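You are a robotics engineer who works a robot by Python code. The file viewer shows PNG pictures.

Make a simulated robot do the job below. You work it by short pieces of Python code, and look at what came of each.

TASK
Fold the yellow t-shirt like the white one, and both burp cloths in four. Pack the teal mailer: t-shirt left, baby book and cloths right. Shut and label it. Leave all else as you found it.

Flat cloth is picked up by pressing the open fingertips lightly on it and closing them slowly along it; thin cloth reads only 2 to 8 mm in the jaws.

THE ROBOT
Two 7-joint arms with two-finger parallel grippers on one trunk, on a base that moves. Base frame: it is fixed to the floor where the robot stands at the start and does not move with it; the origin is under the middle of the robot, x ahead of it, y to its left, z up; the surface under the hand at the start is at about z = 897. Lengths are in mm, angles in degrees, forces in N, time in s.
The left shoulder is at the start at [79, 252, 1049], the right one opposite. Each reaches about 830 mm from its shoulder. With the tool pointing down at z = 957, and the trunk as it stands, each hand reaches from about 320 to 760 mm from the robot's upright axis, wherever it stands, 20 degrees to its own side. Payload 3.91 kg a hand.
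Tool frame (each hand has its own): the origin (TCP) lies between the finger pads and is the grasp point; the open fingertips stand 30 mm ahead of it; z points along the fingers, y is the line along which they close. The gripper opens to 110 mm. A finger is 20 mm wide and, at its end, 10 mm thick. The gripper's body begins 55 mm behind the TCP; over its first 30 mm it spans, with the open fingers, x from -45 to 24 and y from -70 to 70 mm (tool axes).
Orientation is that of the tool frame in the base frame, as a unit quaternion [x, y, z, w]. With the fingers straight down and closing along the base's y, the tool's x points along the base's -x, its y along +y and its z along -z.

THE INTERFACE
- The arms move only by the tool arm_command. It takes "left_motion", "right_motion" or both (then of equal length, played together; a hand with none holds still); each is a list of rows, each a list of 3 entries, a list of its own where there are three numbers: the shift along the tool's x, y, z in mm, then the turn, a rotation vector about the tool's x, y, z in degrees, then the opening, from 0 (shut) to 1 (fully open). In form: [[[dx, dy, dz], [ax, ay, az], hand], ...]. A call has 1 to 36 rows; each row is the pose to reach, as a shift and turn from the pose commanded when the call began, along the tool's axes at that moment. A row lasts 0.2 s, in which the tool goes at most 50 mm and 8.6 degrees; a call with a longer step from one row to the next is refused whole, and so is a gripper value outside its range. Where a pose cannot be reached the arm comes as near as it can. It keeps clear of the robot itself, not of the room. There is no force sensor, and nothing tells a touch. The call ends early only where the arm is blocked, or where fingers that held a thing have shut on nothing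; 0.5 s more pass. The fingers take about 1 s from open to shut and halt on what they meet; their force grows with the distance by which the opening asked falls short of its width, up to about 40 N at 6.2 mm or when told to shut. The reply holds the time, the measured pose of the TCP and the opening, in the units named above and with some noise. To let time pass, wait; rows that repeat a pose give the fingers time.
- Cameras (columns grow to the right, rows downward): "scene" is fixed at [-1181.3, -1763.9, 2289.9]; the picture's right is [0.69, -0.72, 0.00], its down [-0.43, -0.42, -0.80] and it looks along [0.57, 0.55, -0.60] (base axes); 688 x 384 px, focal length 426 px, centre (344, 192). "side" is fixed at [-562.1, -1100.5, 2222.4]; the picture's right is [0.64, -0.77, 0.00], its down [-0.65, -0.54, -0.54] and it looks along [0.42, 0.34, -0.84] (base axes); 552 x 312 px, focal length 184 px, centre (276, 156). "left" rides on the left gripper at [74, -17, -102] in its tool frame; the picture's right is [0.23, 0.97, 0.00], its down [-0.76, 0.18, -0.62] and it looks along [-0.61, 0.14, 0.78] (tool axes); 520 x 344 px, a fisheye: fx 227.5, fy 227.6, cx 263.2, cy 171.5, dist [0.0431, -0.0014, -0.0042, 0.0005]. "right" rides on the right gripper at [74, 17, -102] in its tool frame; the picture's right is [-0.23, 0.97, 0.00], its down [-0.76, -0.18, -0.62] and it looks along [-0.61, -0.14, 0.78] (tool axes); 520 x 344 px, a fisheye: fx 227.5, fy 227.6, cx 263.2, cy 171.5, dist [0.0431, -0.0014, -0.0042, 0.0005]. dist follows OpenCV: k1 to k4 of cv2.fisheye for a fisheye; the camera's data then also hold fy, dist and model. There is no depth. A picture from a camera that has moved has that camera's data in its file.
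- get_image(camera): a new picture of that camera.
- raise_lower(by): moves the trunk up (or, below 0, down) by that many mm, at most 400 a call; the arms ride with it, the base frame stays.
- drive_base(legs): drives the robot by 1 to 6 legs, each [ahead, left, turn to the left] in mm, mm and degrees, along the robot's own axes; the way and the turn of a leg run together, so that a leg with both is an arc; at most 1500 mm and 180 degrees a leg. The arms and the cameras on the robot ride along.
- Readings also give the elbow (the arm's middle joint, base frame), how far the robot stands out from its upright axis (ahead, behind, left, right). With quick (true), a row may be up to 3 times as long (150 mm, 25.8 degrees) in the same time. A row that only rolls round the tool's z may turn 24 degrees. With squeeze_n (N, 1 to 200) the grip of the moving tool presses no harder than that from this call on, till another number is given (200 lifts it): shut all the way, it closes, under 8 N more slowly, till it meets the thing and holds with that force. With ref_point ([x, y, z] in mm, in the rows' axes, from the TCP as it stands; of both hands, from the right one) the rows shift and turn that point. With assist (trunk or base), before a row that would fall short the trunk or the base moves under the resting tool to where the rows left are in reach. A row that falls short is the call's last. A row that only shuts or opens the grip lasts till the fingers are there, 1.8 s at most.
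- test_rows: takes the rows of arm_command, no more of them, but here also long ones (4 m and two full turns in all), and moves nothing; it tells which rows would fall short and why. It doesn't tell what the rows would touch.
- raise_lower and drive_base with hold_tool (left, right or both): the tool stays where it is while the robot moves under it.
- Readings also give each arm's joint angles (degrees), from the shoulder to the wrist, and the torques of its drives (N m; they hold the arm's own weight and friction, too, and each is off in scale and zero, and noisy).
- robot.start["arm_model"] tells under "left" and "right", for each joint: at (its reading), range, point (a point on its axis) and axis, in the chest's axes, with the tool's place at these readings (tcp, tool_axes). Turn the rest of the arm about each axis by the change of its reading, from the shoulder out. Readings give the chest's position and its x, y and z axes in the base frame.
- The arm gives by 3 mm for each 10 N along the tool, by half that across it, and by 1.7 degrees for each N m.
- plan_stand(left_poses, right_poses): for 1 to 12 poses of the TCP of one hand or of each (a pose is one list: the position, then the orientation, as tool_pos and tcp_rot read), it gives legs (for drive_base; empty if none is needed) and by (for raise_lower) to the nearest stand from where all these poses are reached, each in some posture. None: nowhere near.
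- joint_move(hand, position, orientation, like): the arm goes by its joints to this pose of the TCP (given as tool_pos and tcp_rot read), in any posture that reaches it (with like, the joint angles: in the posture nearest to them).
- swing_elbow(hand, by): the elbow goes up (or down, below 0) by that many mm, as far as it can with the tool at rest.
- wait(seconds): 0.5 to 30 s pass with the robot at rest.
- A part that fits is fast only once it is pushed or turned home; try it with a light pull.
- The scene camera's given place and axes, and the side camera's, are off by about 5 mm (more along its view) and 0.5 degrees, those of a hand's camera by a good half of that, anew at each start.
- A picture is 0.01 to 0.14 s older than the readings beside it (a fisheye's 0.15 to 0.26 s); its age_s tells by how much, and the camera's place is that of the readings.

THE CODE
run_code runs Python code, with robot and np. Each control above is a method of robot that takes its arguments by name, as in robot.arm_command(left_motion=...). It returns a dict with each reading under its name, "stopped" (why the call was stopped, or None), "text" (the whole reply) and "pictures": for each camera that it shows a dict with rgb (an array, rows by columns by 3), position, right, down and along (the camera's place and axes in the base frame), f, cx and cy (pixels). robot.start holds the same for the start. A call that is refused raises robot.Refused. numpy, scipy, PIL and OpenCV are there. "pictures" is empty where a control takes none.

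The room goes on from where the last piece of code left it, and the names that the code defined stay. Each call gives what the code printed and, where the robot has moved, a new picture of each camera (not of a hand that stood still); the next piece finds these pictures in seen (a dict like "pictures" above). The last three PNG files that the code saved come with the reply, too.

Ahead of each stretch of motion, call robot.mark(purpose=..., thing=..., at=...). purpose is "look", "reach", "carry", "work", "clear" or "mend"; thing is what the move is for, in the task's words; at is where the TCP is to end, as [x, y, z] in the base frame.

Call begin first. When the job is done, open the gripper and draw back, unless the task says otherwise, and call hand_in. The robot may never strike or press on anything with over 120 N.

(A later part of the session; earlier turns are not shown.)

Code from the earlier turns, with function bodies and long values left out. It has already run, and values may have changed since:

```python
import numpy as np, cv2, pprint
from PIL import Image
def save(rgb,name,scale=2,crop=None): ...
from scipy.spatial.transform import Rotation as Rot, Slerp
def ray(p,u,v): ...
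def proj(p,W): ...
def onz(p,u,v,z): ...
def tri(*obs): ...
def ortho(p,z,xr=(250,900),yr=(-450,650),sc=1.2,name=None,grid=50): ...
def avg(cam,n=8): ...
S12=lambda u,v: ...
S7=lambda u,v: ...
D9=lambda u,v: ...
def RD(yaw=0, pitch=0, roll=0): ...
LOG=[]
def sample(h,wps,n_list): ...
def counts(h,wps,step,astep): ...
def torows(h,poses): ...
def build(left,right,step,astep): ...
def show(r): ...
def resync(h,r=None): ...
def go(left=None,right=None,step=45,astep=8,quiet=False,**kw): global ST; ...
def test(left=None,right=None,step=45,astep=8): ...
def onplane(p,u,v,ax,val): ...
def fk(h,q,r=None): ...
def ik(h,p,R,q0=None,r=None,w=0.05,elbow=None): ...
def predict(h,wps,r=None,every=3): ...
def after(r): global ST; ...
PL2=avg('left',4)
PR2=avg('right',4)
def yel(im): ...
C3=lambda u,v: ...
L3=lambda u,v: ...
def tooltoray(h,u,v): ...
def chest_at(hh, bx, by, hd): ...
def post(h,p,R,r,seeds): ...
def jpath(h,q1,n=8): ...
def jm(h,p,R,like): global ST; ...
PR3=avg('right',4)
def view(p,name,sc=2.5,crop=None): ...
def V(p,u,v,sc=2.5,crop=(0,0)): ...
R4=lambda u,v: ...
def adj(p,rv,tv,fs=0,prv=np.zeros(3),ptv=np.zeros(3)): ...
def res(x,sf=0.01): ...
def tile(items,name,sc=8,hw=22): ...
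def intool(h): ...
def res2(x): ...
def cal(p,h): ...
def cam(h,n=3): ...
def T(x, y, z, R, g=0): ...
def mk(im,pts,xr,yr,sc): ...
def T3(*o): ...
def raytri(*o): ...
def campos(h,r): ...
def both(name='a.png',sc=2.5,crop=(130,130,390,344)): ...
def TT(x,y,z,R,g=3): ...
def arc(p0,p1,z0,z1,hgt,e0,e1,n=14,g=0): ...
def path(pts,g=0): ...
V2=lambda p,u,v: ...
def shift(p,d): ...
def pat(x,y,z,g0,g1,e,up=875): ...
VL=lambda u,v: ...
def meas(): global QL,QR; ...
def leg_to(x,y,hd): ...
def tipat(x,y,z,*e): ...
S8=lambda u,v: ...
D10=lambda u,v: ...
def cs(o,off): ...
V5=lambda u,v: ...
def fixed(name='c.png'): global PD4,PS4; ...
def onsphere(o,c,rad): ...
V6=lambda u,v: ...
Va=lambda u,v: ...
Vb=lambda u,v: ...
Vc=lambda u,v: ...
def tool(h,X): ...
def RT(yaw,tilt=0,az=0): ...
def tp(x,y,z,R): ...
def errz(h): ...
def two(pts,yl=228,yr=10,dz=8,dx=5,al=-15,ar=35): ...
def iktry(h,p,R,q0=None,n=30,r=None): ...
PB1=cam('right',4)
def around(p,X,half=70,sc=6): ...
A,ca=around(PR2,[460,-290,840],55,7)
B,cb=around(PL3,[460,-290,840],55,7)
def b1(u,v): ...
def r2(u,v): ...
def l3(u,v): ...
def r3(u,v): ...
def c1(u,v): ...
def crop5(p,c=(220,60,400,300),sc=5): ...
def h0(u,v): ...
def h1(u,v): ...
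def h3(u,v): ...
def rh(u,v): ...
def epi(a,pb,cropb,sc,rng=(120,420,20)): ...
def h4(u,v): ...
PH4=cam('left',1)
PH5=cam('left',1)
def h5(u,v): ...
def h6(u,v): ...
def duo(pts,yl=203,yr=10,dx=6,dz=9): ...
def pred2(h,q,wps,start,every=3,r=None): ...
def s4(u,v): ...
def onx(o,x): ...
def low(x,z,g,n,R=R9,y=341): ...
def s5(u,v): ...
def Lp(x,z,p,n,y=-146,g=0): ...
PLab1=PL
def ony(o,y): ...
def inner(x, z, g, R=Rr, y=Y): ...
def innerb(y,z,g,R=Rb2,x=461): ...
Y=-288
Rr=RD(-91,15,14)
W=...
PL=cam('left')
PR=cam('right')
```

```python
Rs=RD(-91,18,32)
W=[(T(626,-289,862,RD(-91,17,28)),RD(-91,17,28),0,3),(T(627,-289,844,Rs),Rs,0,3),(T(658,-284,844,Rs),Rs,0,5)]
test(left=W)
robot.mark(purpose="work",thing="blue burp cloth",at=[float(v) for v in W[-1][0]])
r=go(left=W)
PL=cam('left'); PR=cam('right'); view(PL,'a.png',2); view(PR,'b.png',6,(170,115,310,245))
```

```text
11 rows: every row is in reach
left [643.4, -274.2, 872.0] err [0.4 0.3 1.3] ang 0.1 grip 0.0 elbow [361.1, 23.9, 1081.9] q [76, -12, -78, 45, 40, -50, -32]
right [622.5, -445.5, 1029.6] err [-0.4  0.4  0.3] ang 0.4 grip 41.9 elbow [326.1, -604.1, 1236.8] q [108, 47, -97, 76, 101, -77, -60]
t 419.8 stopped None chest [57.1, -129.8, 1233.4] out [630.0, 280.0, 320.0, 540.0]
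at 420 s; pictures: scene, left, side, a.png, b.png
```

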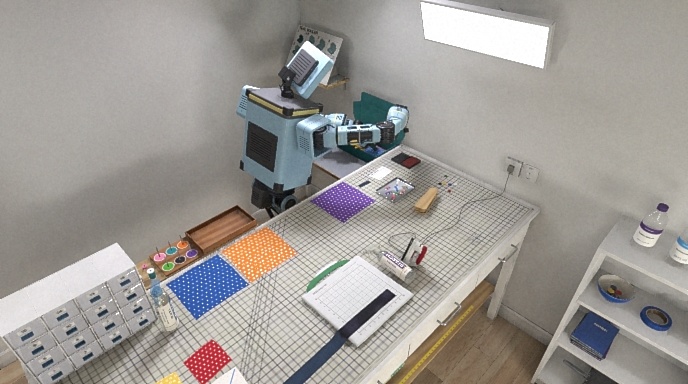

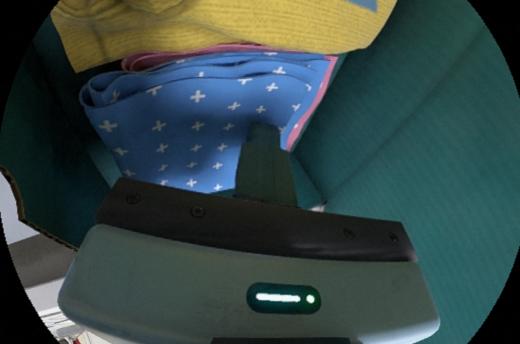

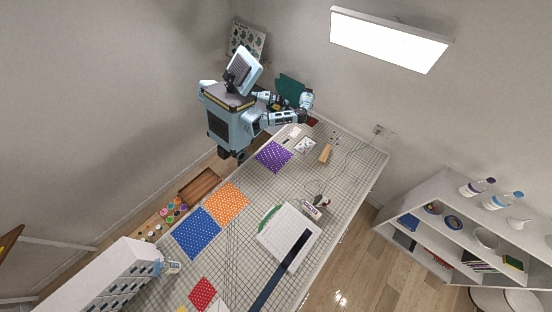

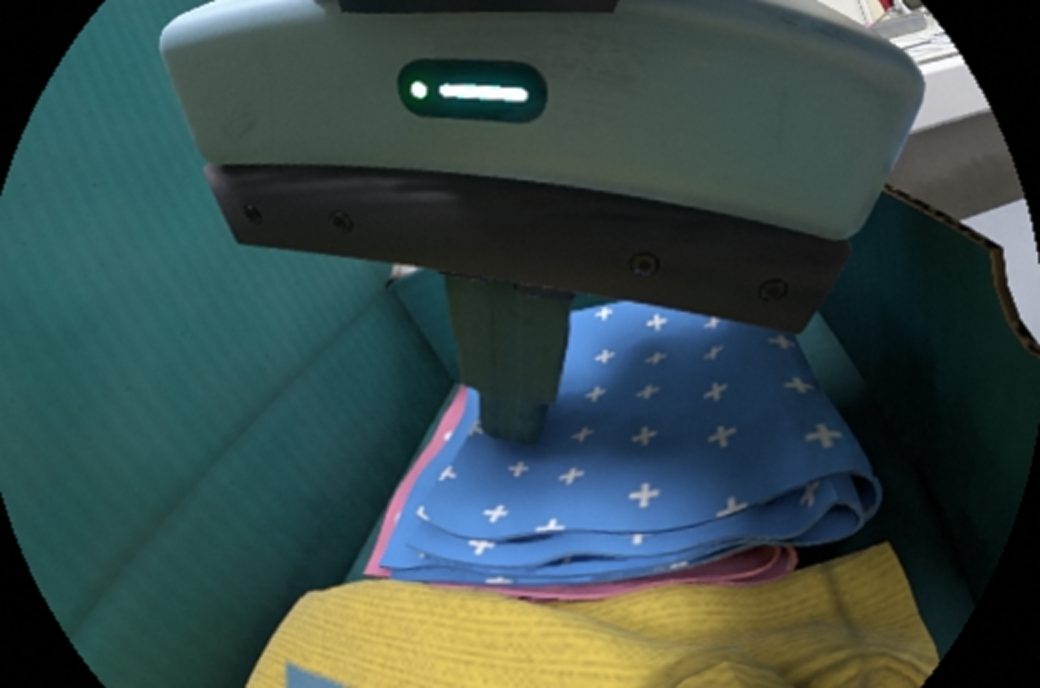

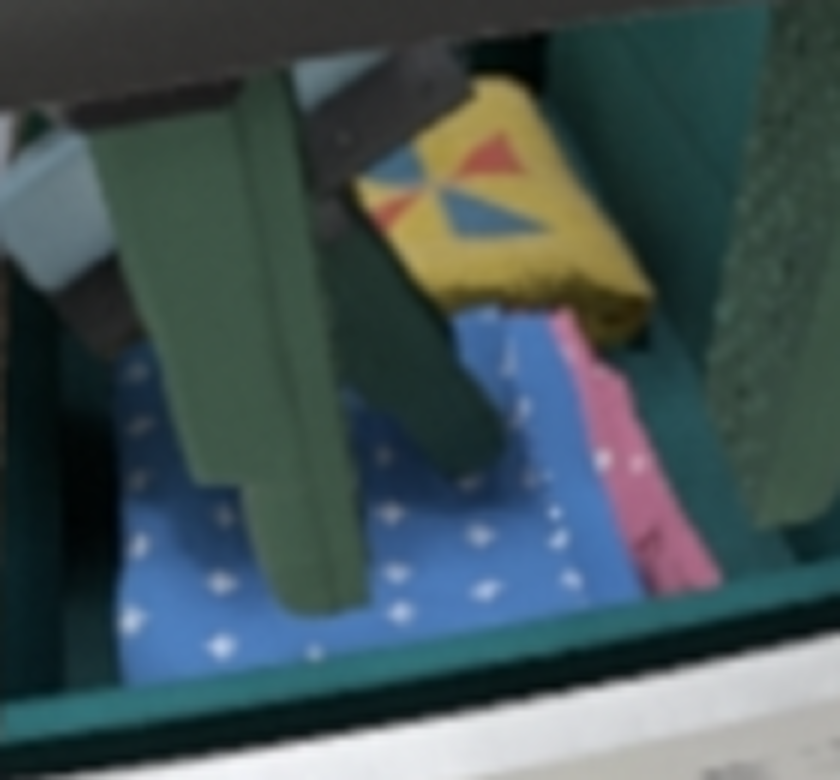

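```python
W=[(T(655,-283,870,Rs),Rs,0,2),(*tp(615,-255,960,RD(-88,15,24)),0,3)]
robot.mark(purpose="clear",thing="blue burp cloth",at=[float(v) for v in W[-1][0]])
r=go(left=W)
PL=cam('left'); PR=cam('right'); view(PL,'a.png',2); view(PR,'b.png',4,(150,90,430,260)); ortho(PL,843,(520,780),(-420,-160),3.2,'c.png',20);
```

```text
left [602.4, -246.4, 987.3] err [-0.5  1.3  0.8] ang 0.2 grip 0.0 elbow [389.0, 74.9, 1122.2] q [84, -3, -74, 70, 48, -76, -22]
right [622.4, -445.4, 1029.2] err [-0.5  0.5 -0.1] ang 0.4 grip 41.9 elbow [326.1, -604.1, 1236.8] q [108, 47, -97, 76, 101, -77, -60]
t 421.4 stopped None chest [56.8, -129.7, 1233.8] out [630.0, 280.0, 310.0, 540.0]
at 421 s; pictures: scene, left, side, a.png, b.png, c.png
```

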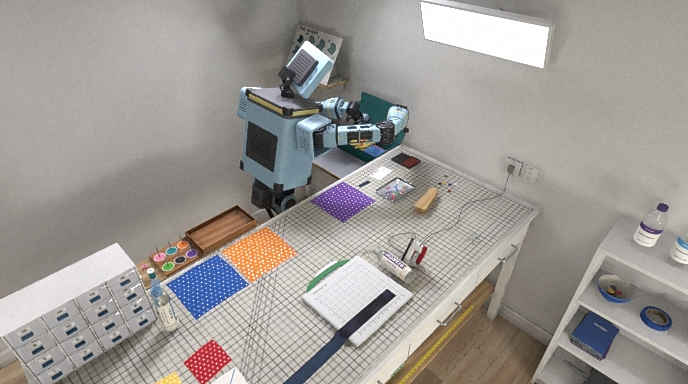

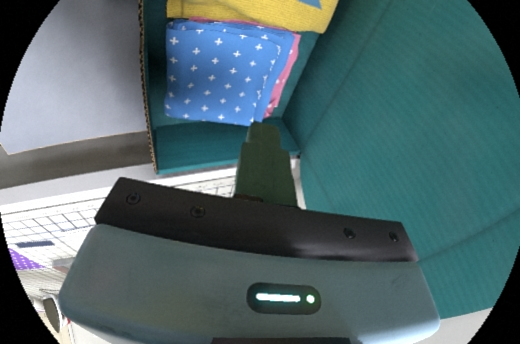

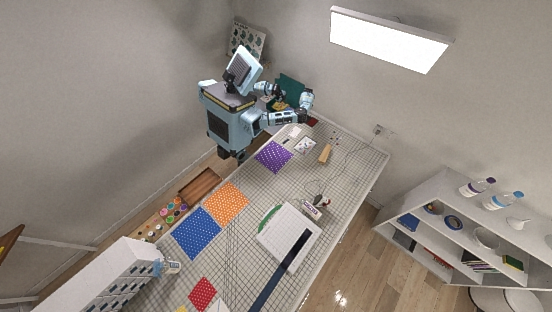

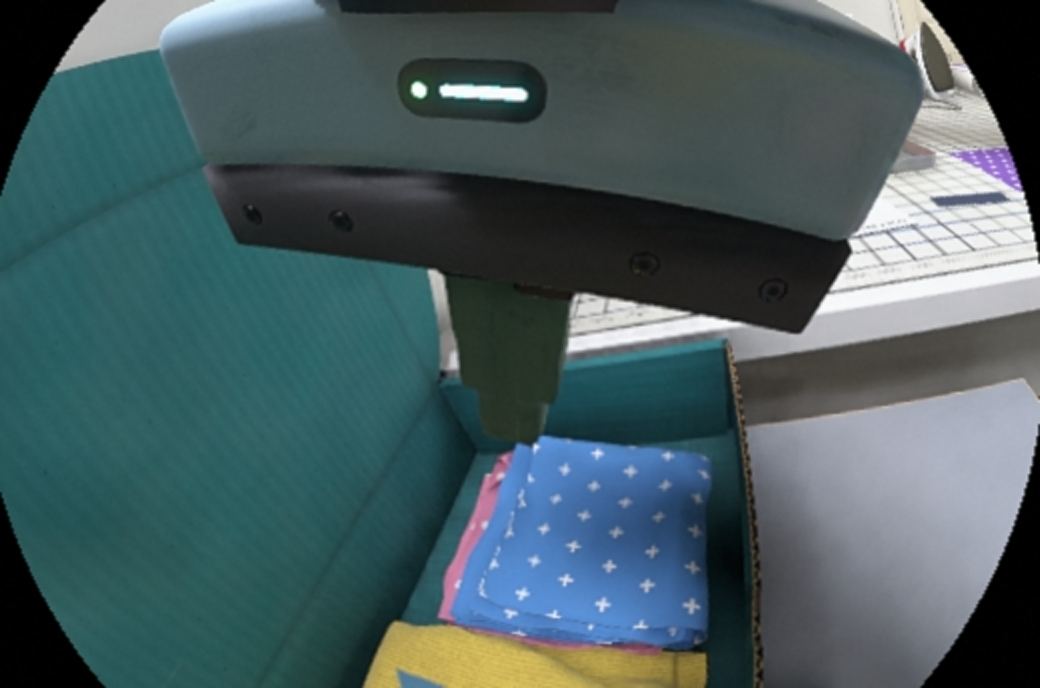

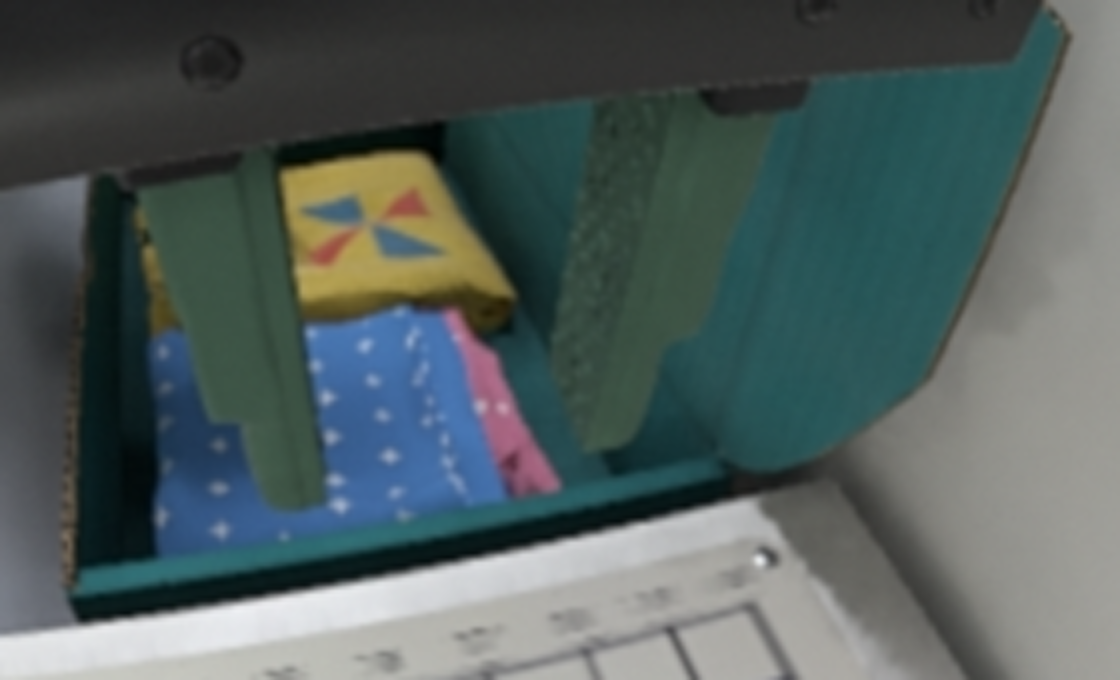

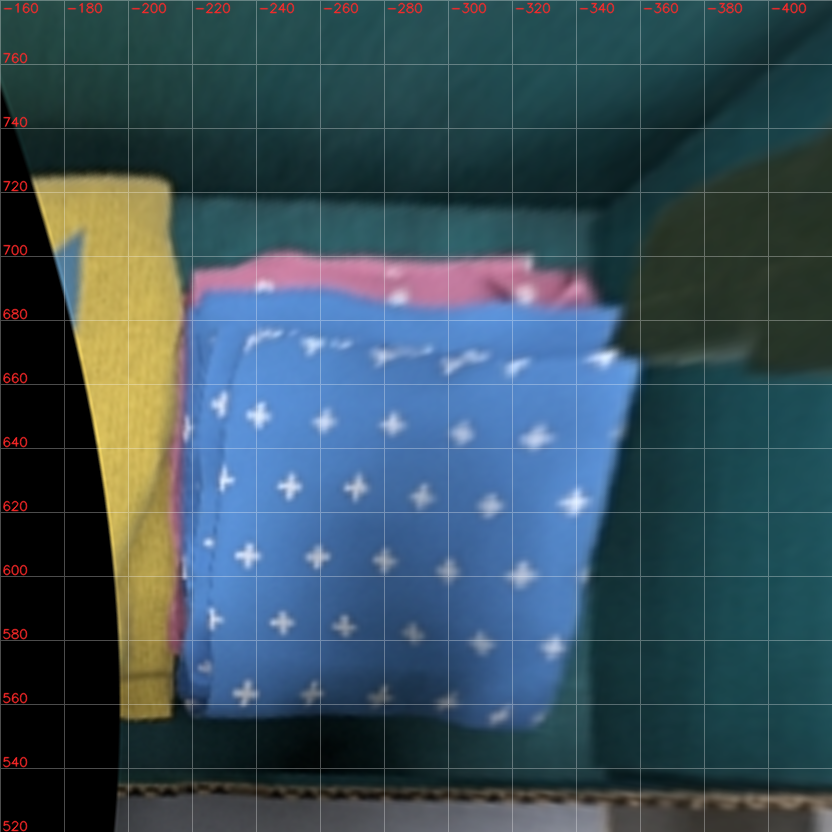

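```python
def vortho(p,x0,yr=(-470,40),zr=(870,1170),sc=2.2,name=None,grid=20,slope=0.0227,lean=0):
    zs=np.arange(zr[1],zr[0],-1/sc); ys=np.arange(yr[1],yr[0],-1/sc)
    Yg,Zg=np.meshgrid(ys,zs)
    uv=proj(p,np.stack([x0+(Yg+215)*slope+(Zg-892)*lean,Yg,Zg],-1)).astype(np.float32)
    im=np.ascontiguousarray(cv2.remap(p['rgb'],uv[...,0],uv[...,1],cv2.INTER_CUBIC))
    im=np.clip(im*1.5,0,255).astype(np.uint8)
    ov=im.copy()
    for z in range(int(np.ceil(zr[0]/grid)*grid),zr[1]+1,grid):
        r=int(round((zr[1]-z)*sc)); cv2.line(ov,(0,r),(im.shape[1],r),(255,255,255),1)
    for y in range(int(np.ceil(yr[0]/grid)*grid),yr[1]+1,grid):
        c=int(round((yr[1]-y)*sc)); cv2.line(ov,(c,0),(c,im.shape[0]),(255,255,255),1)
    im=cv2.addWeighted(ov,0.2,im,0.8,0)
    for z in range(int(np.ceil(zr[0]/grid)*grid),zr[1]+1,grid):
        r=int(round((zr[1]-z)*sc)); cv2.putText(im,str(z),(2,r-2),0,0.4,(255,40,40),1,cv2.LINE_AA)
    for y in range(int(np.ceil(yr[0]/grid/2)*grid*2),yr[1]+1,grid*2):
        c=int(round((yr[1]-y)*sc)); cv2.putText(im,str(y),(c+2,12),0,0.4,(255,40,40),1,cv2.LINE_AA)
    if name: Image.fromarray(im).save(name)
    return im
vortho(PLab1,743,name='a.png',sc=2); vortho(PL,743,name='b.png',sc=2); vortho(PR,749,name='c.png',sc=2);
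```

```text
at 421 s; pictures: a.png, b.png, c.png
```

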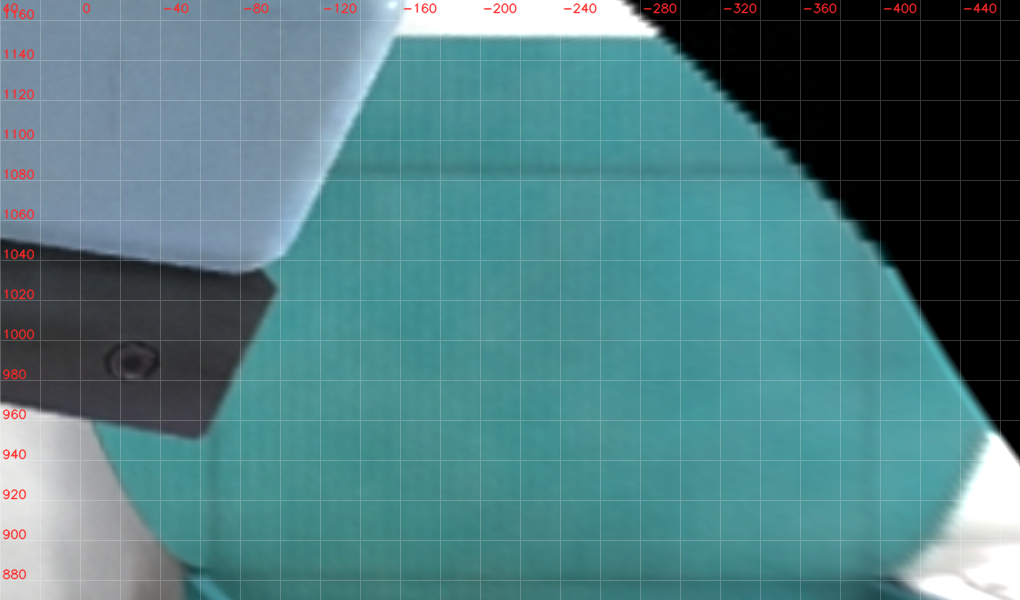

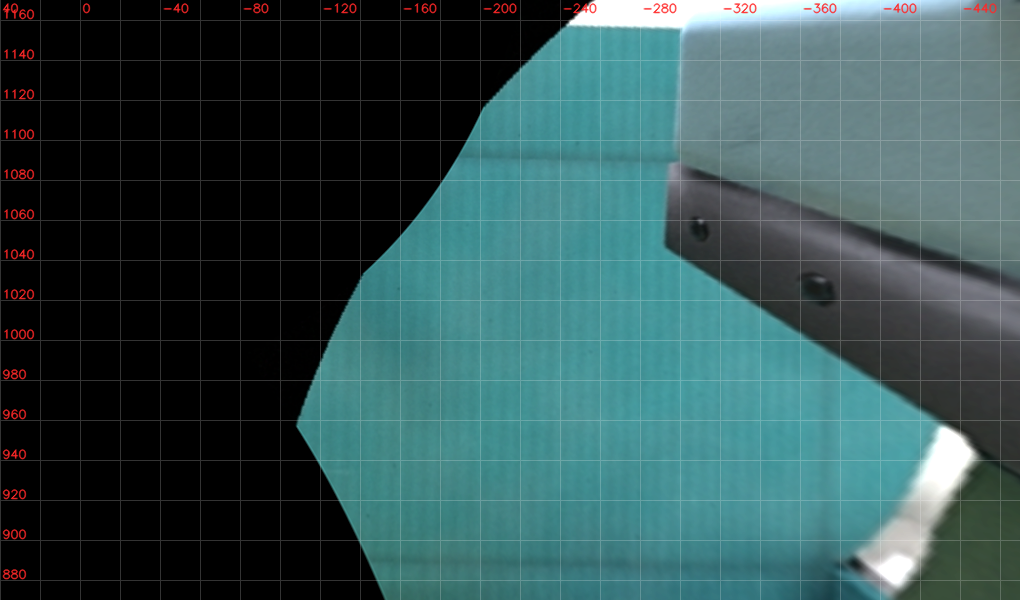

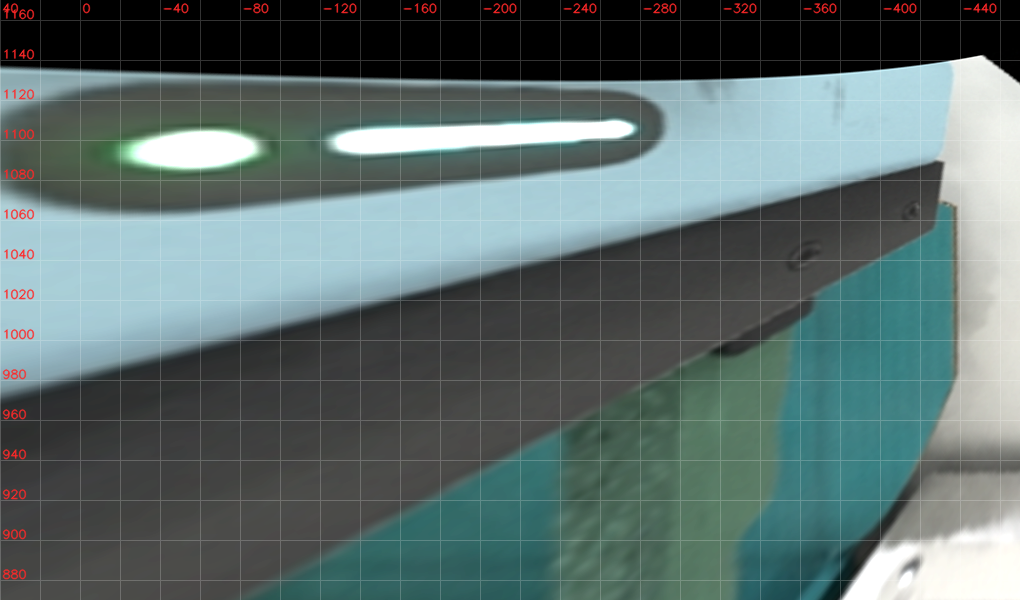

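```python
idx=[(i,round(r['t']),list(r['pictures'].keys())) for i,r in enumerate(LOG) if r.get('pictures')][-32:]
print(idx)
def lp(t,h='left'):
    r=min([r for r in LOG if r.get('pictures') and h in r['pictures']],key=lambda r:abs(r['t']-t)); return cal(r['pictures'][h],h)
A=lp(376); B=lp(386.7); C=lp(412.5)
vortho(A,738,name='a.png',sc=2); vortho(B,738,name='b.png',sc=2); vortho(PLab1,738,name='c.png',sc=2);
```

```text
[]
Traceback (most recent call last):
  File "code228", line 5, in <module>
    A=lp(376); B=lp(386.7); C=lp(412.5)
  File "code228", line 4, in lp
    r=min([r for r in LOG if r.get('pictures') and h in r['pictures']],key=lambda r:abs(r['t']-t)); return cal(r['pictures'][h],h)
ValueError: min() iterable argument is empty
at 421 s; pictures: none, as the robot has not moved
```

```python
L=[(k,np.round(v['position']).tolist(),np.round(v['along'],2).tolist()) for k,v in list(globals().items()) if isinstance(v,dict) and 'rgb' in v and v.get('model')=='fisheye']
for l in L:
    p=globals()[l[0]]; uv=proj(p,np.array([[740,-5,1060],[740,-430,1060],[740,-215,1150],[740,-60,892.]]))
    print(l,uv.round().astype(int).tolist())
```

```text
('PL', [550.0, -149.0, 1054.0], [0.4, -0.78, -0.48]) [[2266, -837], [336, 269], [518, 290], [425, -72]]
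('PR', [594.0, -540.0, 1109.0], [0.22, 0.74, -0.64]) [[263, 311], [115, 241], [221, 358], [259, 237]]
('PL2', [420.0, 31.0, 1318.0], [0.61, 0.15, -0.78]) [[201, 215], [24, 173], [73, 230], [192, 155]]
('PR2', [364.0, -383.0, 1241.0], [0.61, -0.14, -0.78]) [[486, 224], [285, 274], [419, 297], [430, 176]]
('PC', [397.0, 79.0, 1238.0], [0.82, 0.42, 0.38]) [[146, -61], [-56, -25], [5, 1], [149, -141]]
('PS2', [272.0, 418.0, 948.0], [0.41, -0.61, -0.68]) [[420, 328], [337, 358], [384, 372], [374, 283]]
('PL3', [343.0, 101.0, 1016.0], [0.78, -0.48, -0.41]) [[318, 297], [160, 268], [215, 324], [295, 205]]
('PR3', [363.0, -183.0, 1116.0], [0.86, -0.3, -0.41]) [[447, 194], [214, 243], [335, 279], [386, 116]]
('PS3', [163.0, 418.0, 966.0], [0.66, -0.61, -0.44]) [[384, 235], [324, 292], [369, 284], [334, 213]]
('QL', [494.0, 323.0, 989.0], [0.58, -0.72, -0.38]) [[339, 273], [266, 306], [314, 322], [271, 216]]
('QR', [517.0, -109.0, 975.0], [0.48, 0.83, -0.27]) [[70, 226], [-1845, -685], [-1994, 457], [123, 50]]
('CL2', [419.0, 31.0, 1319.0], [0.61, 0.15, -0.78]) [[201, 213], [27, 172], [75, 228], [193, 155]]
('CL1', [418.0, 31.0, 1151.0], [0.61, 0.15, -0.78]) [[182, 305], [-18, 228], [32, 319], [172, 208]]
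('QRs', [394.0, -205.0, 969.0], [0.18, 0.98, 0.1]) [[78, 252], [-1766, 1201], [2, 379], [20, 147]]
('QRa', [397.0, -205.0, 977.0], [0.18, 0.98, 0.1]) [[77, 247], [-1784, 1165], [-2, 375], [20, 140]]
('P0', [471.0, 292.0, 948.0], [0.23, -0.66, -0.71]) [[366, 415], [262, 389], [297, 437], [336, 320]]
('PB1', [343.0, -262.0, 1042.0], [0.89, -0.04, -0.45]) [[416, 272], [180, 286], [307, 340], [376, 190]]
('PB2', [308.0, -361.0, 1001.0], [0.59, 0.42, -0.69]) [[290, 374], [63, 354], [192, 426], [266, 301]]
('PB3', [309.0, -355.0, 948.0], [0.57, 0.39, -0.73]) [[290, 410], [52, 390], [187, 463], [266, 336]]
('PH0', [384.0, 241.0, 973.0], [0.64, -0.76, 0.1]) [[315, 205], [215, 166], [246, 213], [311, 119]]
('PH1', [384.0, 241.0, 973.0], [0.64, -0.76, 0.1]) [[315, 205], [215, 166], [246, 213], [311, 118]]
('PH2', [384.0, 241.0, 973.0], [0.64, -0.76, 0.1]) [[315, 205], [215, 166], [246, 213], [311, 119]]
('H0', [389.0, 241.0, 893.0], [0.64, -0.76, 0.1]) [[304, 243], [210, 189], [239, 240], [302, 156]]
('PH3', [384.0, 241.0, 973.0], [0.64, -0.76, 0.1]) [[315, 205], [215, 166], [246, 213], [311, 119]]
('PRh', [481.0, -64.0, 1255.0], [0.26, 0.43, -0.86]) [[274, 21], [534, -31], [419, -90], [340, 74]]
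('im', [594.0, -540.0, 1109.0], [0.22, 0.74, -0.64]) [[263, 311], [115, 241], [221, 358], [259, 237]]
('PH4', [384.0, 241.0, 973.0], [0.64, -0.76, 0.1]) [[315, 205], [215, 166], [246, 213], [311, 119]]
('PRs', [587.0, -533.0, 1102.0], [0.22, 0.74, -0.64]) [[259, 314], [100, 246], [214, 363], [255, 239]]
('PH5', [508.0, 231.0, 968.0], [0.44, -0.89, 0.07]) [[322, 231], [234, 181], [255, 234], [322, 121]]
('PH6', [546.0, 156.0, 949.0], [0.37, -0.93, 0.07]) [[351, 275], [246, 194], [268, 261], [353, 129]]
('PH7', [550.0, 146.0, 938.0], [0.37, -0.93, 0.07]) [[352, 287], [245, 198], [267, 267], [355, 136]]
('PS1', [331.0, 401.0, 1012.0], [0.47, -0.61, -0.63]) [[388, 300], [314, 339], [359, 350], [338, 256]]
('PS4_', [104.0, 418.0, 800.0], [0.79, -0.61, 0.08]) [[321, 169], [286, 237], [321, 212], [271, 170]]
('PS5', [110.0, 416.0, 790.0], [0.78, -0.61, 0.14]) [[310, 165], [277, 234], [311, 208], [260, 168]]
('PLab1', [428.0, 168.0, 1097.0], [0.9, 0.05, -0.43]) [[136, 242], [-6, 221], [38, 280], [125, 145]]
at 421 s; pictures: none, as the robot has not moved
```

```python
a=vortho(PR3,746,sc=1.8,zr=(870,1180)); b=vortho(PB1,746,sc=1.8,zr=(870,1180))
Image.fromarray(np.vstack([a,b])).save('a.png')
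a=vortho(PH5,740,sc=1.8,zr=(870,1180)); b=vortho(PL2,740,sc=1.8,zr=(870,1180))
Image.fromarray(np.vstack([a,b])).save('b.png')
a=vortho(PR2,746,sc=1.8,zr=(870,1180)); b=vortho(PH4,740,sc=1.8,zr=(870,1180))
Image.fromarray(np.vstack([a,b])).save('c.png')
```

```text
at 421 s; pictures: a.png, b.png, c.png
```

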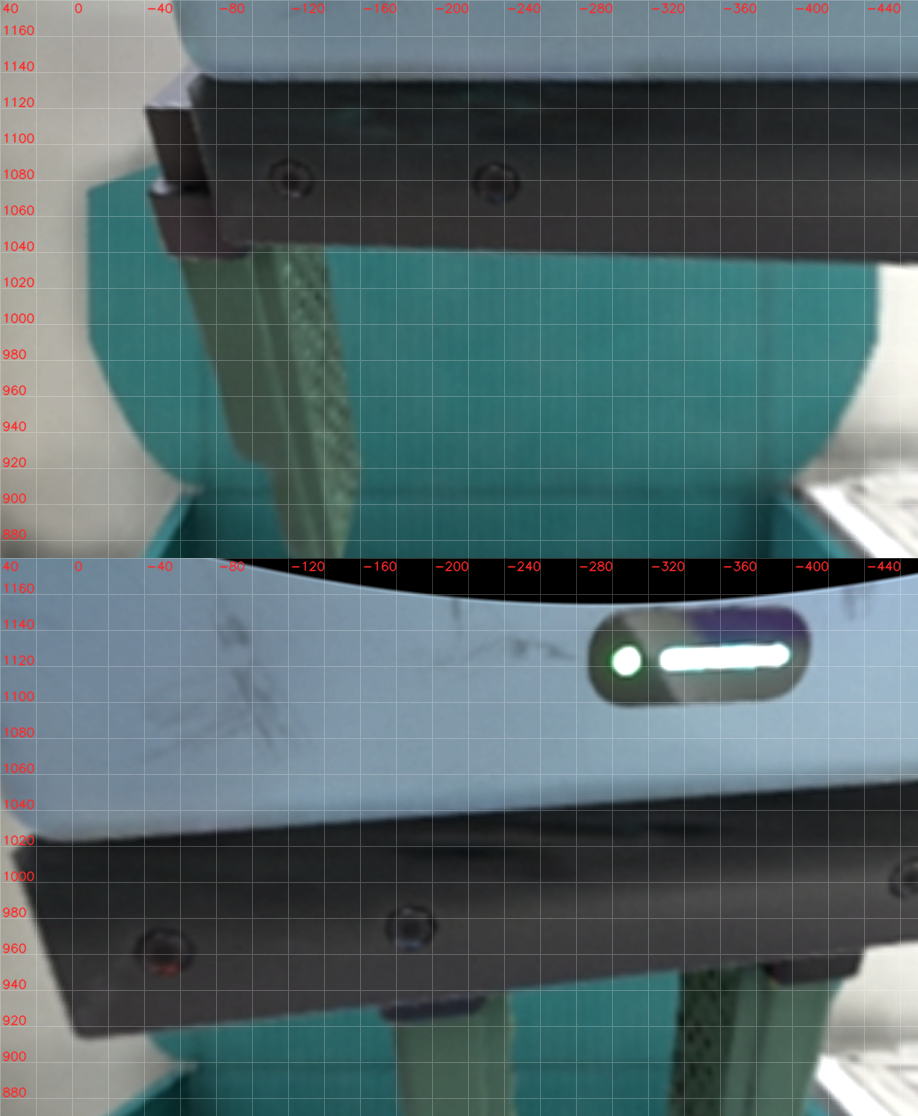

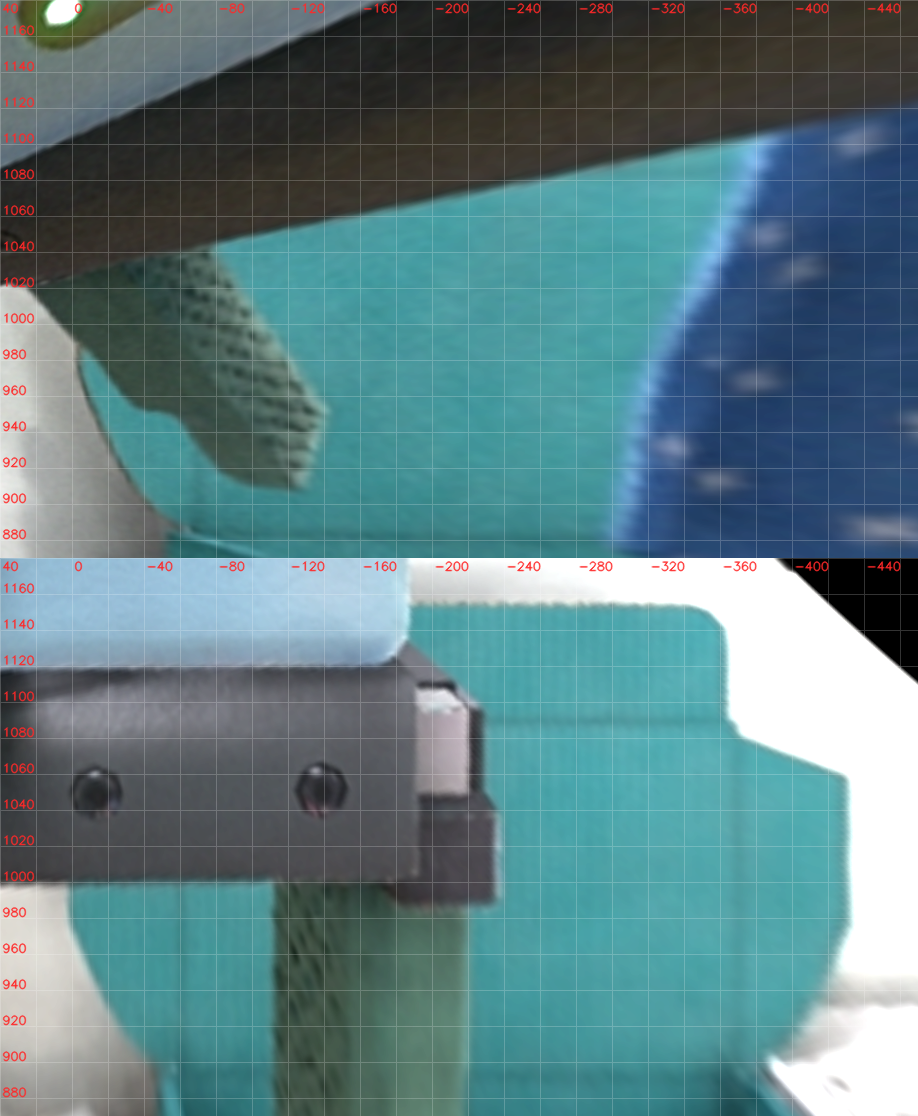

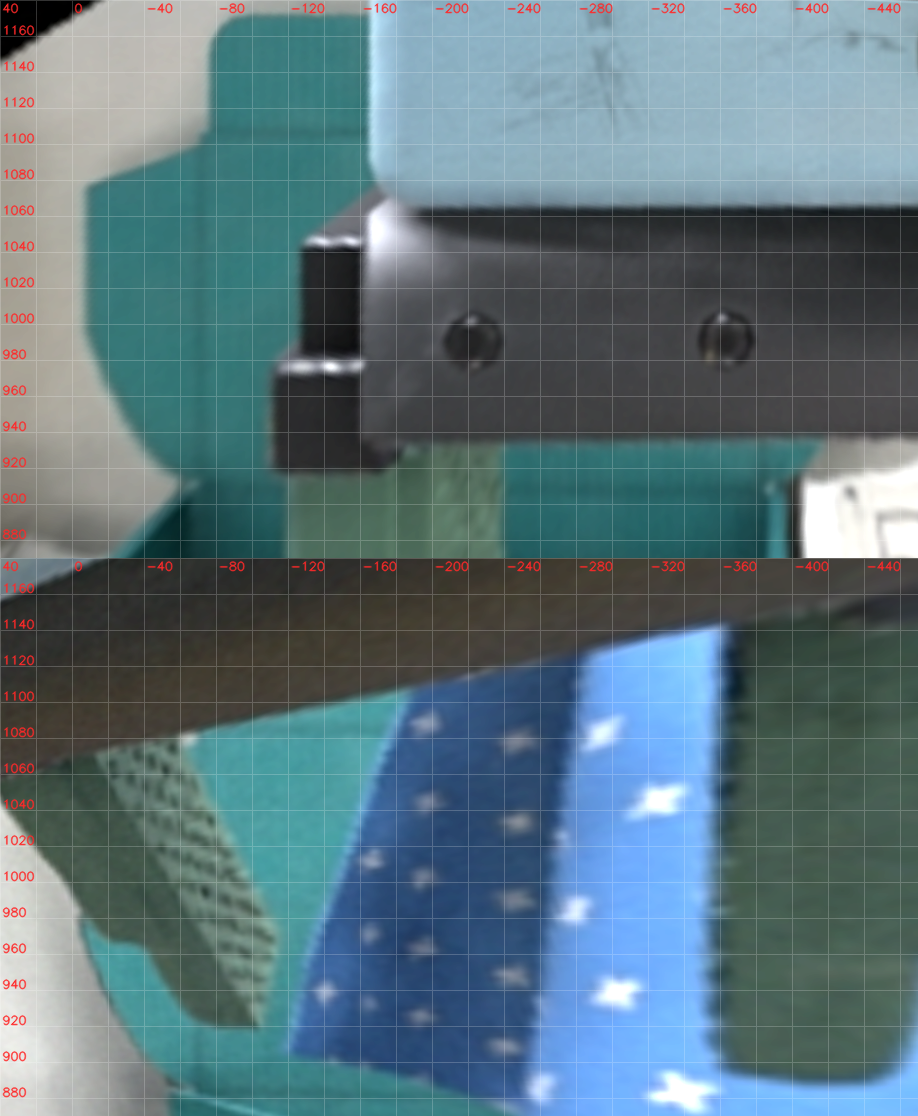

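```python
YAW=-1.3; RZ=Rot.from_euler('z',YAW,degrees=True)
Cf=np.array([750.,-224,1097])
def dv(th): t=np.radians(th); return RZ.apply([-np.sin(t),0,np.cos(t)])
def ov(th): t=np.radians(th); return RZ.apply([np.cos(t),0,np.sin(t)])
def Rf(ga,p=0): return RD(90+YAW,p,-ga)
def flapw(th,ga,g,r=38,n=None,C=None):
    C=Cf if C is None else C
    Pout=C+r*dv(th)+1.5*ov(th); tip=Pout-g/2*ov(ga)
    return (*tp(*tip,Rf(ga)),g,n)
Wr=[(*tp(655,-410,1130,RD(88,4,-20)),40,3),(*tp(725,-290,1195,Rf(30)),40,4),(*tp(753,-224,1185,Rf(32)),40,3)]
Wl=[(*tp(590,-110,975,RD(-80,40,12)),15,4),(*tp(640,10,975,RD(-68,68,0)),36,4),(*tp(712,35,1003,RD(-61,72,0)),36,3)]
Wf=[(*tp(753,-224,1134,Rf(32)),40,3),flapw(32,34,14,n=3),flapw(45,52,6.5,n=3),flapw(70,78,6.5),flapw(90,98,6.5),flapw(115,104,18,r=42,n=3)]
predict('right',Wr+Wf,every=3); predict('left',Wl,every=2)
test(left=Wl,right=Wr); test(left=Wl+[(None,None,None)]*len(Wf),right=Wr+Wf)
```

```text
0 [ 630. -434. 1072.] err 0.0 0.0 [112, 47, -97, 80, 97, -77, -56] elbow [ 324. -604. 1257.] wrist [ 599. -463. 1258.]
3 [ 661. -381. 1174.] err 0.0 0.0 [121, 39, -96, 81, 89, -79, -46] elbow [ 342. -570. 1305.] wrist [ 588. -389. 1349.]
6 [ 710. -290. 1221.] err 0.0 0.0 [124, 22, -96, 66, 84, -78, -43] elbow [ 379. -479. 1331.] wrist [ 615. -287. 1386.]
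9 [ 737. -224. 1210.] err 0.0 0.0 [122, 10, -96, 53, 83, -75, -44] elbow [ 396. -408. 1323.] wrist [ 636. -221. 1372.]
12 [ 737. -224. 1159.] err 0.0 0.0 [118, 12, -98, 58, 80, -71, -40] elbow [ 400. -419. 1301.] wrist [ 636. -221. 1321.]
15 [ 709. -223. 1151.] err 0.0 0.0 [119, 17, -100, 71, 76, -70, -30] elbow [ 395. -449. 1304.] wrist [ 602. -221. 1309.]
18 [ 699. -223. 1141.] err 0.0 0.0 [118, 22, -104, 89, 51, -65, -9] elbow [ 388. -480. 1296.] wrist [ 549. -219. 1258.]
21 [ 688. -223. 1121.] err 0.0 0.0 [113, 24, -108, 98, 19, -70, 10] elbow [ 390. -492. 1262.] wrist [ 508. -218. 1181.]
24 [ 683. -222. 1099.] err 0.0 0.0 [105, 22, -114, 97, -9, -79, 24] elbow [ 395. -483. 1219.] wrist [ 494. -218. 1095.]
27 [ 684. -222. 1073.] err 0.0 0.0 [100, 19, -118, 91, -23, -84, 32] elbow [ 397. -466. 1187.] wrist [ 498. -218. 1034.]
28 [ 684. -223. 1065.] err 0.0 0.0 [98, 18, -119, 89, -26, -85, 34] elbow [ 397. -461. 1179.] wrist [ 500. -218. 1019.]
0 [ 598. -209.  989.] err 0.0 0.0 [81, 5, -70, 80, 51, -74, -22] elbow [ 386.  126. 1105.] wrist [ 528. -144. 1154.]
2 [ 587. -131.  995.] err 0.0 0.0 [74, 21, -62, 92, 61, -69, -26] elbow [ 359.  216. 1078.] wrist [ 530.  -32. 1146.]
4 [594. -60. 995.] err 0.0 0.0 [66, 31, -52, 94, 75, -60, -35] elbow [ 319.  276. 1058.] wrist [ 540.   71. 1122.]
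6 [618.   4. 989.] err 0.0 0.0 [57, 35, -41, 87, 92, -54, -51] elbow [ 285.  298. 1035.] wrist [ 556.  159. 1080.]
8 [652.  44. 995.] err 0.0 0.0 [56, 33, -34, 78, 101, -54, -60] elbow [ 284.  291. 1029.] wrist [ 579.  206. 1062.]
10 [ 698.   60. 1012.] err 0.0 0.0 [61, 30, -32, 68, 102, -54, -63] elbow [ 308.  273. 1041.] wrist [ 611.  218. 1071.]
11 rows: every row is in reach
30 rows: every row is in reach
at 421 s; pictures: scene, side
```

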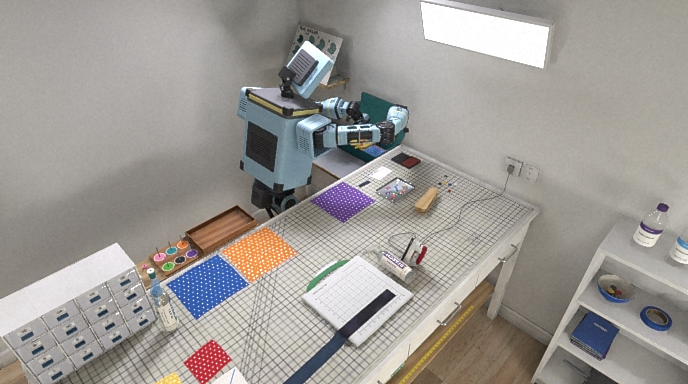

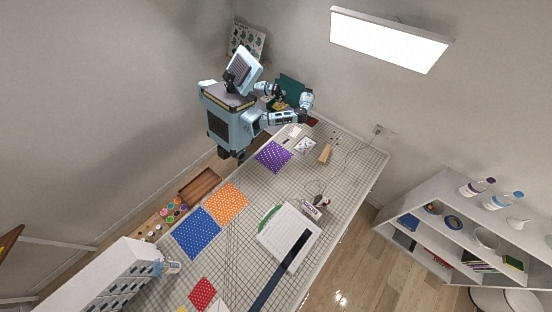

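```python
robot.mark(purpose="reach",thing="mailer lid's front flap and left wing",at=[737,-224,1160])
r=go(left=Wl,right=Wr)
PL=cam('left'); PR=cam('right'); view(PL,'a.png',2); view(PR,'b.png',2)
```

```text
left [698.0, 60.0, 1011.0] err [-0.2  0.  -1.3] ang 0.2 grip 36.0 elbow [307.9, 276.2, 1043.0] q [61, 30, -34, 68, 104, -53, -64]
right [737.1, -223.0, 1209.9] err [-0.   0.6 -0.5] ang 0.2 grip 41.9 elbow [396.1, -409.1, 1322.9] q [122, 10, -96, 53, 82, -75, -44]
t 424.8 stopped None chest [57.0, -129.7, 1233.7] out [730.0, 280.0, 480.0, 350.0]
at 425 s; pictures: scene, right, left, side, a.png, b.png
```

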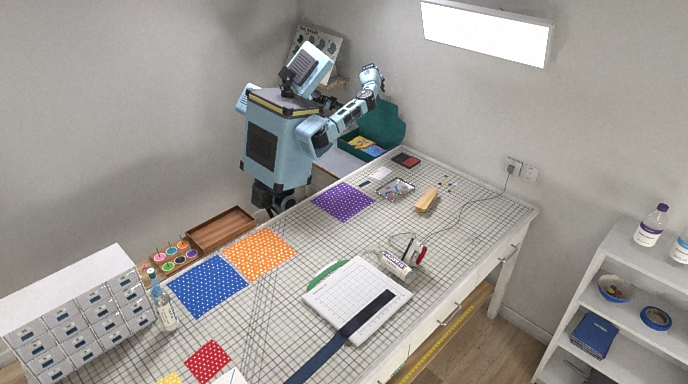

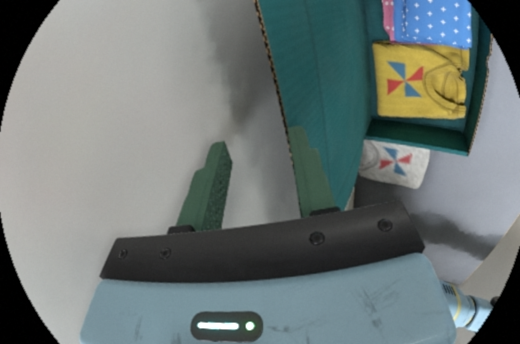

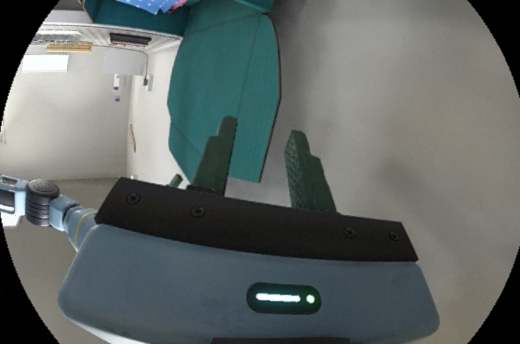

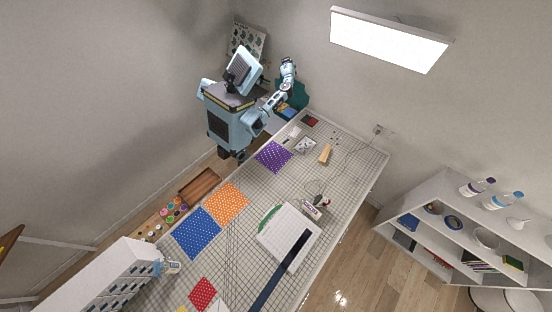

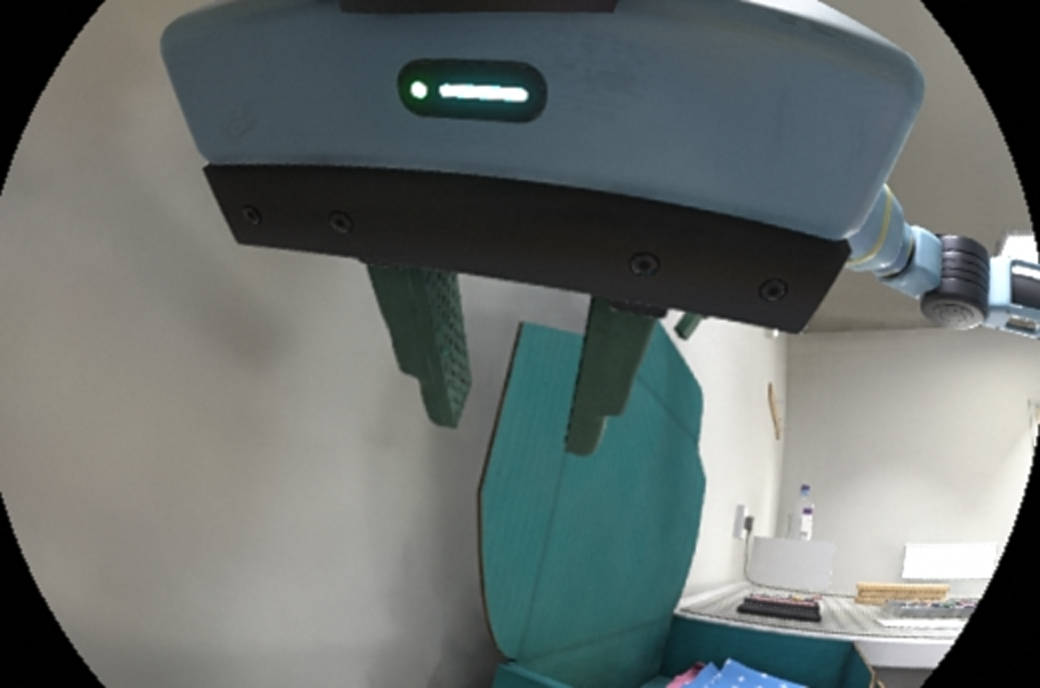

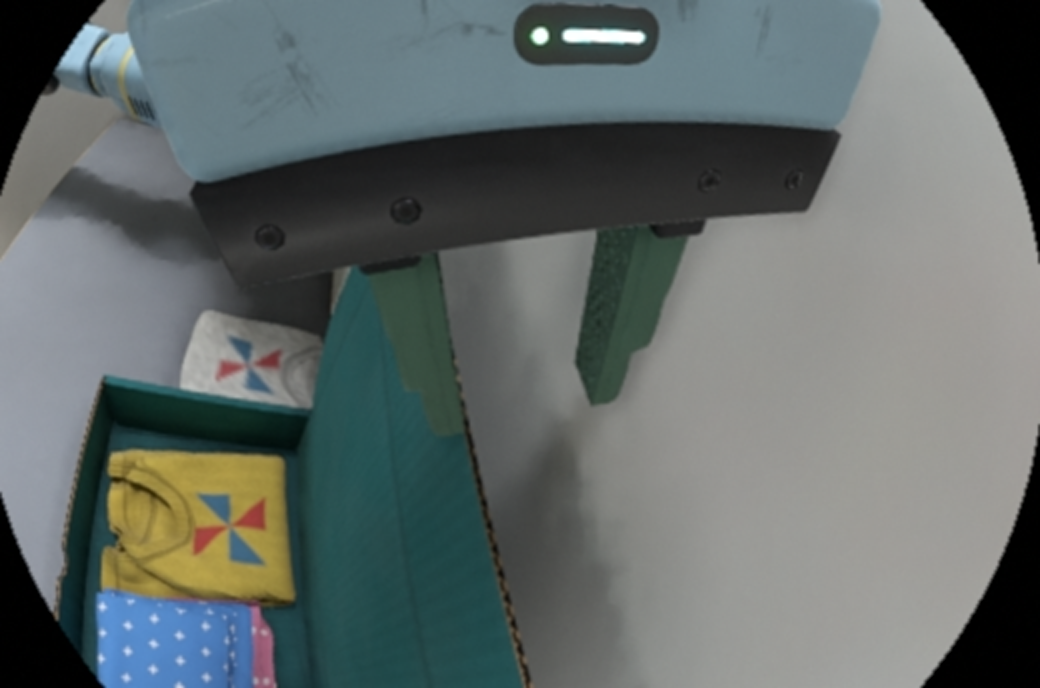

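```python
PRf=PR; PLw=PL
print(np.round(PR['position']),np.round(PL['position']))
for uv in [(445,300),(467,430),(500,570),(527,680)]: print('edge',[onz(*V(PR,*uv,2),z).round().tolist() for z in(1155,1162,1169)])
for uv in [(388,440),(402,530),(425,680)]: print('crease',[onz(*V(PR,*uv,2),z).round().tolist() for z in(1090,1097,1104)])
for uv in [(311,412),(105,378)]: print('rim',[onz(*V(PR,*uv,2),z).round().tolist() for z in(892,898,905)])
# left wing
for nm,uv in [('top',(521,323)),('chamfer',(480,492)),('crease low',(520,655)),('crease mid',(552,490)),('rim back',(497,667))]:
    print(nm,[onx(V(PL,*uv,2),x).tolist() for x in(740,745,750)])
def vp(p,X): uv=proj(p,np.array(X,float)); return (519-uv[0],343-uv[1])
def Vq(p,y,z,x0): # pixel of a point read off a vortho picture
    uv=proj(p,np.array([x0+(y+215)*.0227,y,z])); return (p,uv[0],uv[1])
print(tri(V(PL,480,492,2),Vq(PL2,2,980,740)),tri(V(PL,480,492,2),Vq(PH5,-3,975,740)))
```

```text
[ 666. -300. 1282.] [624. 159. 973.]
edge [[754.0, -151.0, 1155.0], [750.0, -159.0, 1162.0], [745.0, -167.0, 1169.0]]
edge [[751.0, -221.0, 1155.0], [746.0, -225.0, 1162.0], [742.0, -229.0, 1169.0]]
edge [[751.0, -274.0, 1155.0], [746.0, -275.0, 1162.0], [741.0, -277.0, 1169.0]]
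edge [[750.0, -311.0, 1155.0], [745.0, -310.0, 1162.0], [741.0, -309.0, 1169.0]]
crease [[746.0, -190.0, 1090.0], [743.0, -194.0, 1097.0], [740.0, -198.0, 1104.0]]
crease [[746.0, -238.0, 1090.0], [744.0, -240.0, 1097.0], [741.0, -242.0, 1104.0]]
crease [[744.0, -305.0, 1090.0], [741.0, -305.0, 1097.0], [738.0, -305.0, 1104.0]]
rim [[748.0, -54.0, 892.0], [747.0, -58.0, 898.0], [745.0, -62.0, 905.0]]
rim [[544.0, -50.0, 892.0], [546.0, -54.0, 898.0], [548.0, -58.0, 905.0]]
top [[740.0, 6.0, 1053.0], [745.0, -0.0, 1056.0], [750.0, -7.0, 1060.0]]
chamfer [[740.0, 7.0, 974.0], [745.0, 0.0, 974.0], [750.0, -6.0, 975.0]]
crease low [[740.0, -60.0, 892.0], [745.0, -70.0, 889.0], [750.0, -79.0, 885.0]]
crease mid [[740.0, -54.0, 984.0], [745.0, -63.0, 985.0], [750.0, -72.0, 985.0]]
rim back [[740.0, -40.0, 889.0], [745.0, -49.0, 885.0], [750.0, -57.0, 882.0]]
(array([7.466e+02, 7.000e-01, 9.757e+02]), [2.1, 2.1]) (array([755. , -13.1, 975. ]), [0.3, 0.3])
at 425 s; pictures: none, as the robot has not moved
```

```python
Cf=np.array([746.,-224,1096])
Wf=[(*tp(749,-224,1133,Rf(32)),40,3),flapw(30,34,14,n=3),flapw(45,52,6.5,n=3),flapw(70,78,6.5)]
robot.mark(purpose="work",thing="mailer lid's front flap",at=[float(v) for v in flapw(115,104,18,r=42)[0]])
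r=go(right=Wf)
PL=cam('left'); PR=cam('right'); view(PL,'a.png',2); view(PR,'b.png',2)
```

```text
STOPPED: stopped in row 10 (right hand): the held thing left the tool; the commanded pose is now the measured one
t: 427.6
left_tool_pos: [697.9, 60.0, 1011.4]
left_tcp_rot: [0.41, 0.696, -0.3, 0.507]
left_grip_width: 36.0
left_joint angles: [61.4, 30.3, -33.6, 67.7, 104.0, -53.0, -63.4]
left_joint torques: [18.51, 3.27, 5.51, 5.63, 0.72, 0.46, -0.04]
left_elbow: [307.9, 276.2, 1043.0]
right_tool_pos: [690.9, -222.7, 1139.0]
right_tcp_rot: [-0.619, 0.636, -0.329, 0.322]
right_grip_width: 8.1
right_joint angles: [119.6, 22.8, -106.6, 92.2, 47.2, -65.4, -3.7]
right_joint torques: [17.95, 0.47, 7.58, -1.89, -0.23, 0.11, 0.01]
right_elbow: [387.0, -484.0, 1300.0]
right joints allow a turn about the tool's z of: [250.0, -190.0]
trunk travel left (down, up): [-481.0, 33.0]
robot x, y, heading: [48.5, -128.1, 0.0]
stands out: [690.0, 280.0, 480.0, 430.0]
chest position: [57.0, -129.7, 1233.0]
chest axes: [[0.9664, 0.0006, -0.257], [-0.0006, 1.0, 0.0], [0.257, 0.0002, 0.9664]]
stopped in row 10 (right hand): the held thing left the tool; the commanded pose is now the measured one
left [697.9, 60.0, 1011.4] err [-0.3  0.  -0.9] ang 0.2 grip 36.0 elbow [307.9, 276.2, 1043.0] q [61, 30, -34, 68, 104, -53, -63]
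right [690.9, -222.7, 1139.0] err [10.1 -0.2 25.5] ang 23.2 grip 8.1 elbow [387.0, -484.0, 1300.0] q [120, 23, -107, 92, 47, -65, -4]
t 427.6 stopped stopped in row 10 (right hand): the held thing left the tool; the commanded pose is now the measured one chest [57.0, -129.7, 1233.0] out [690.0, 280.0, 480.0, 430.0]
at 428 s; pictures: scene, right, side, a.png, b.png
```

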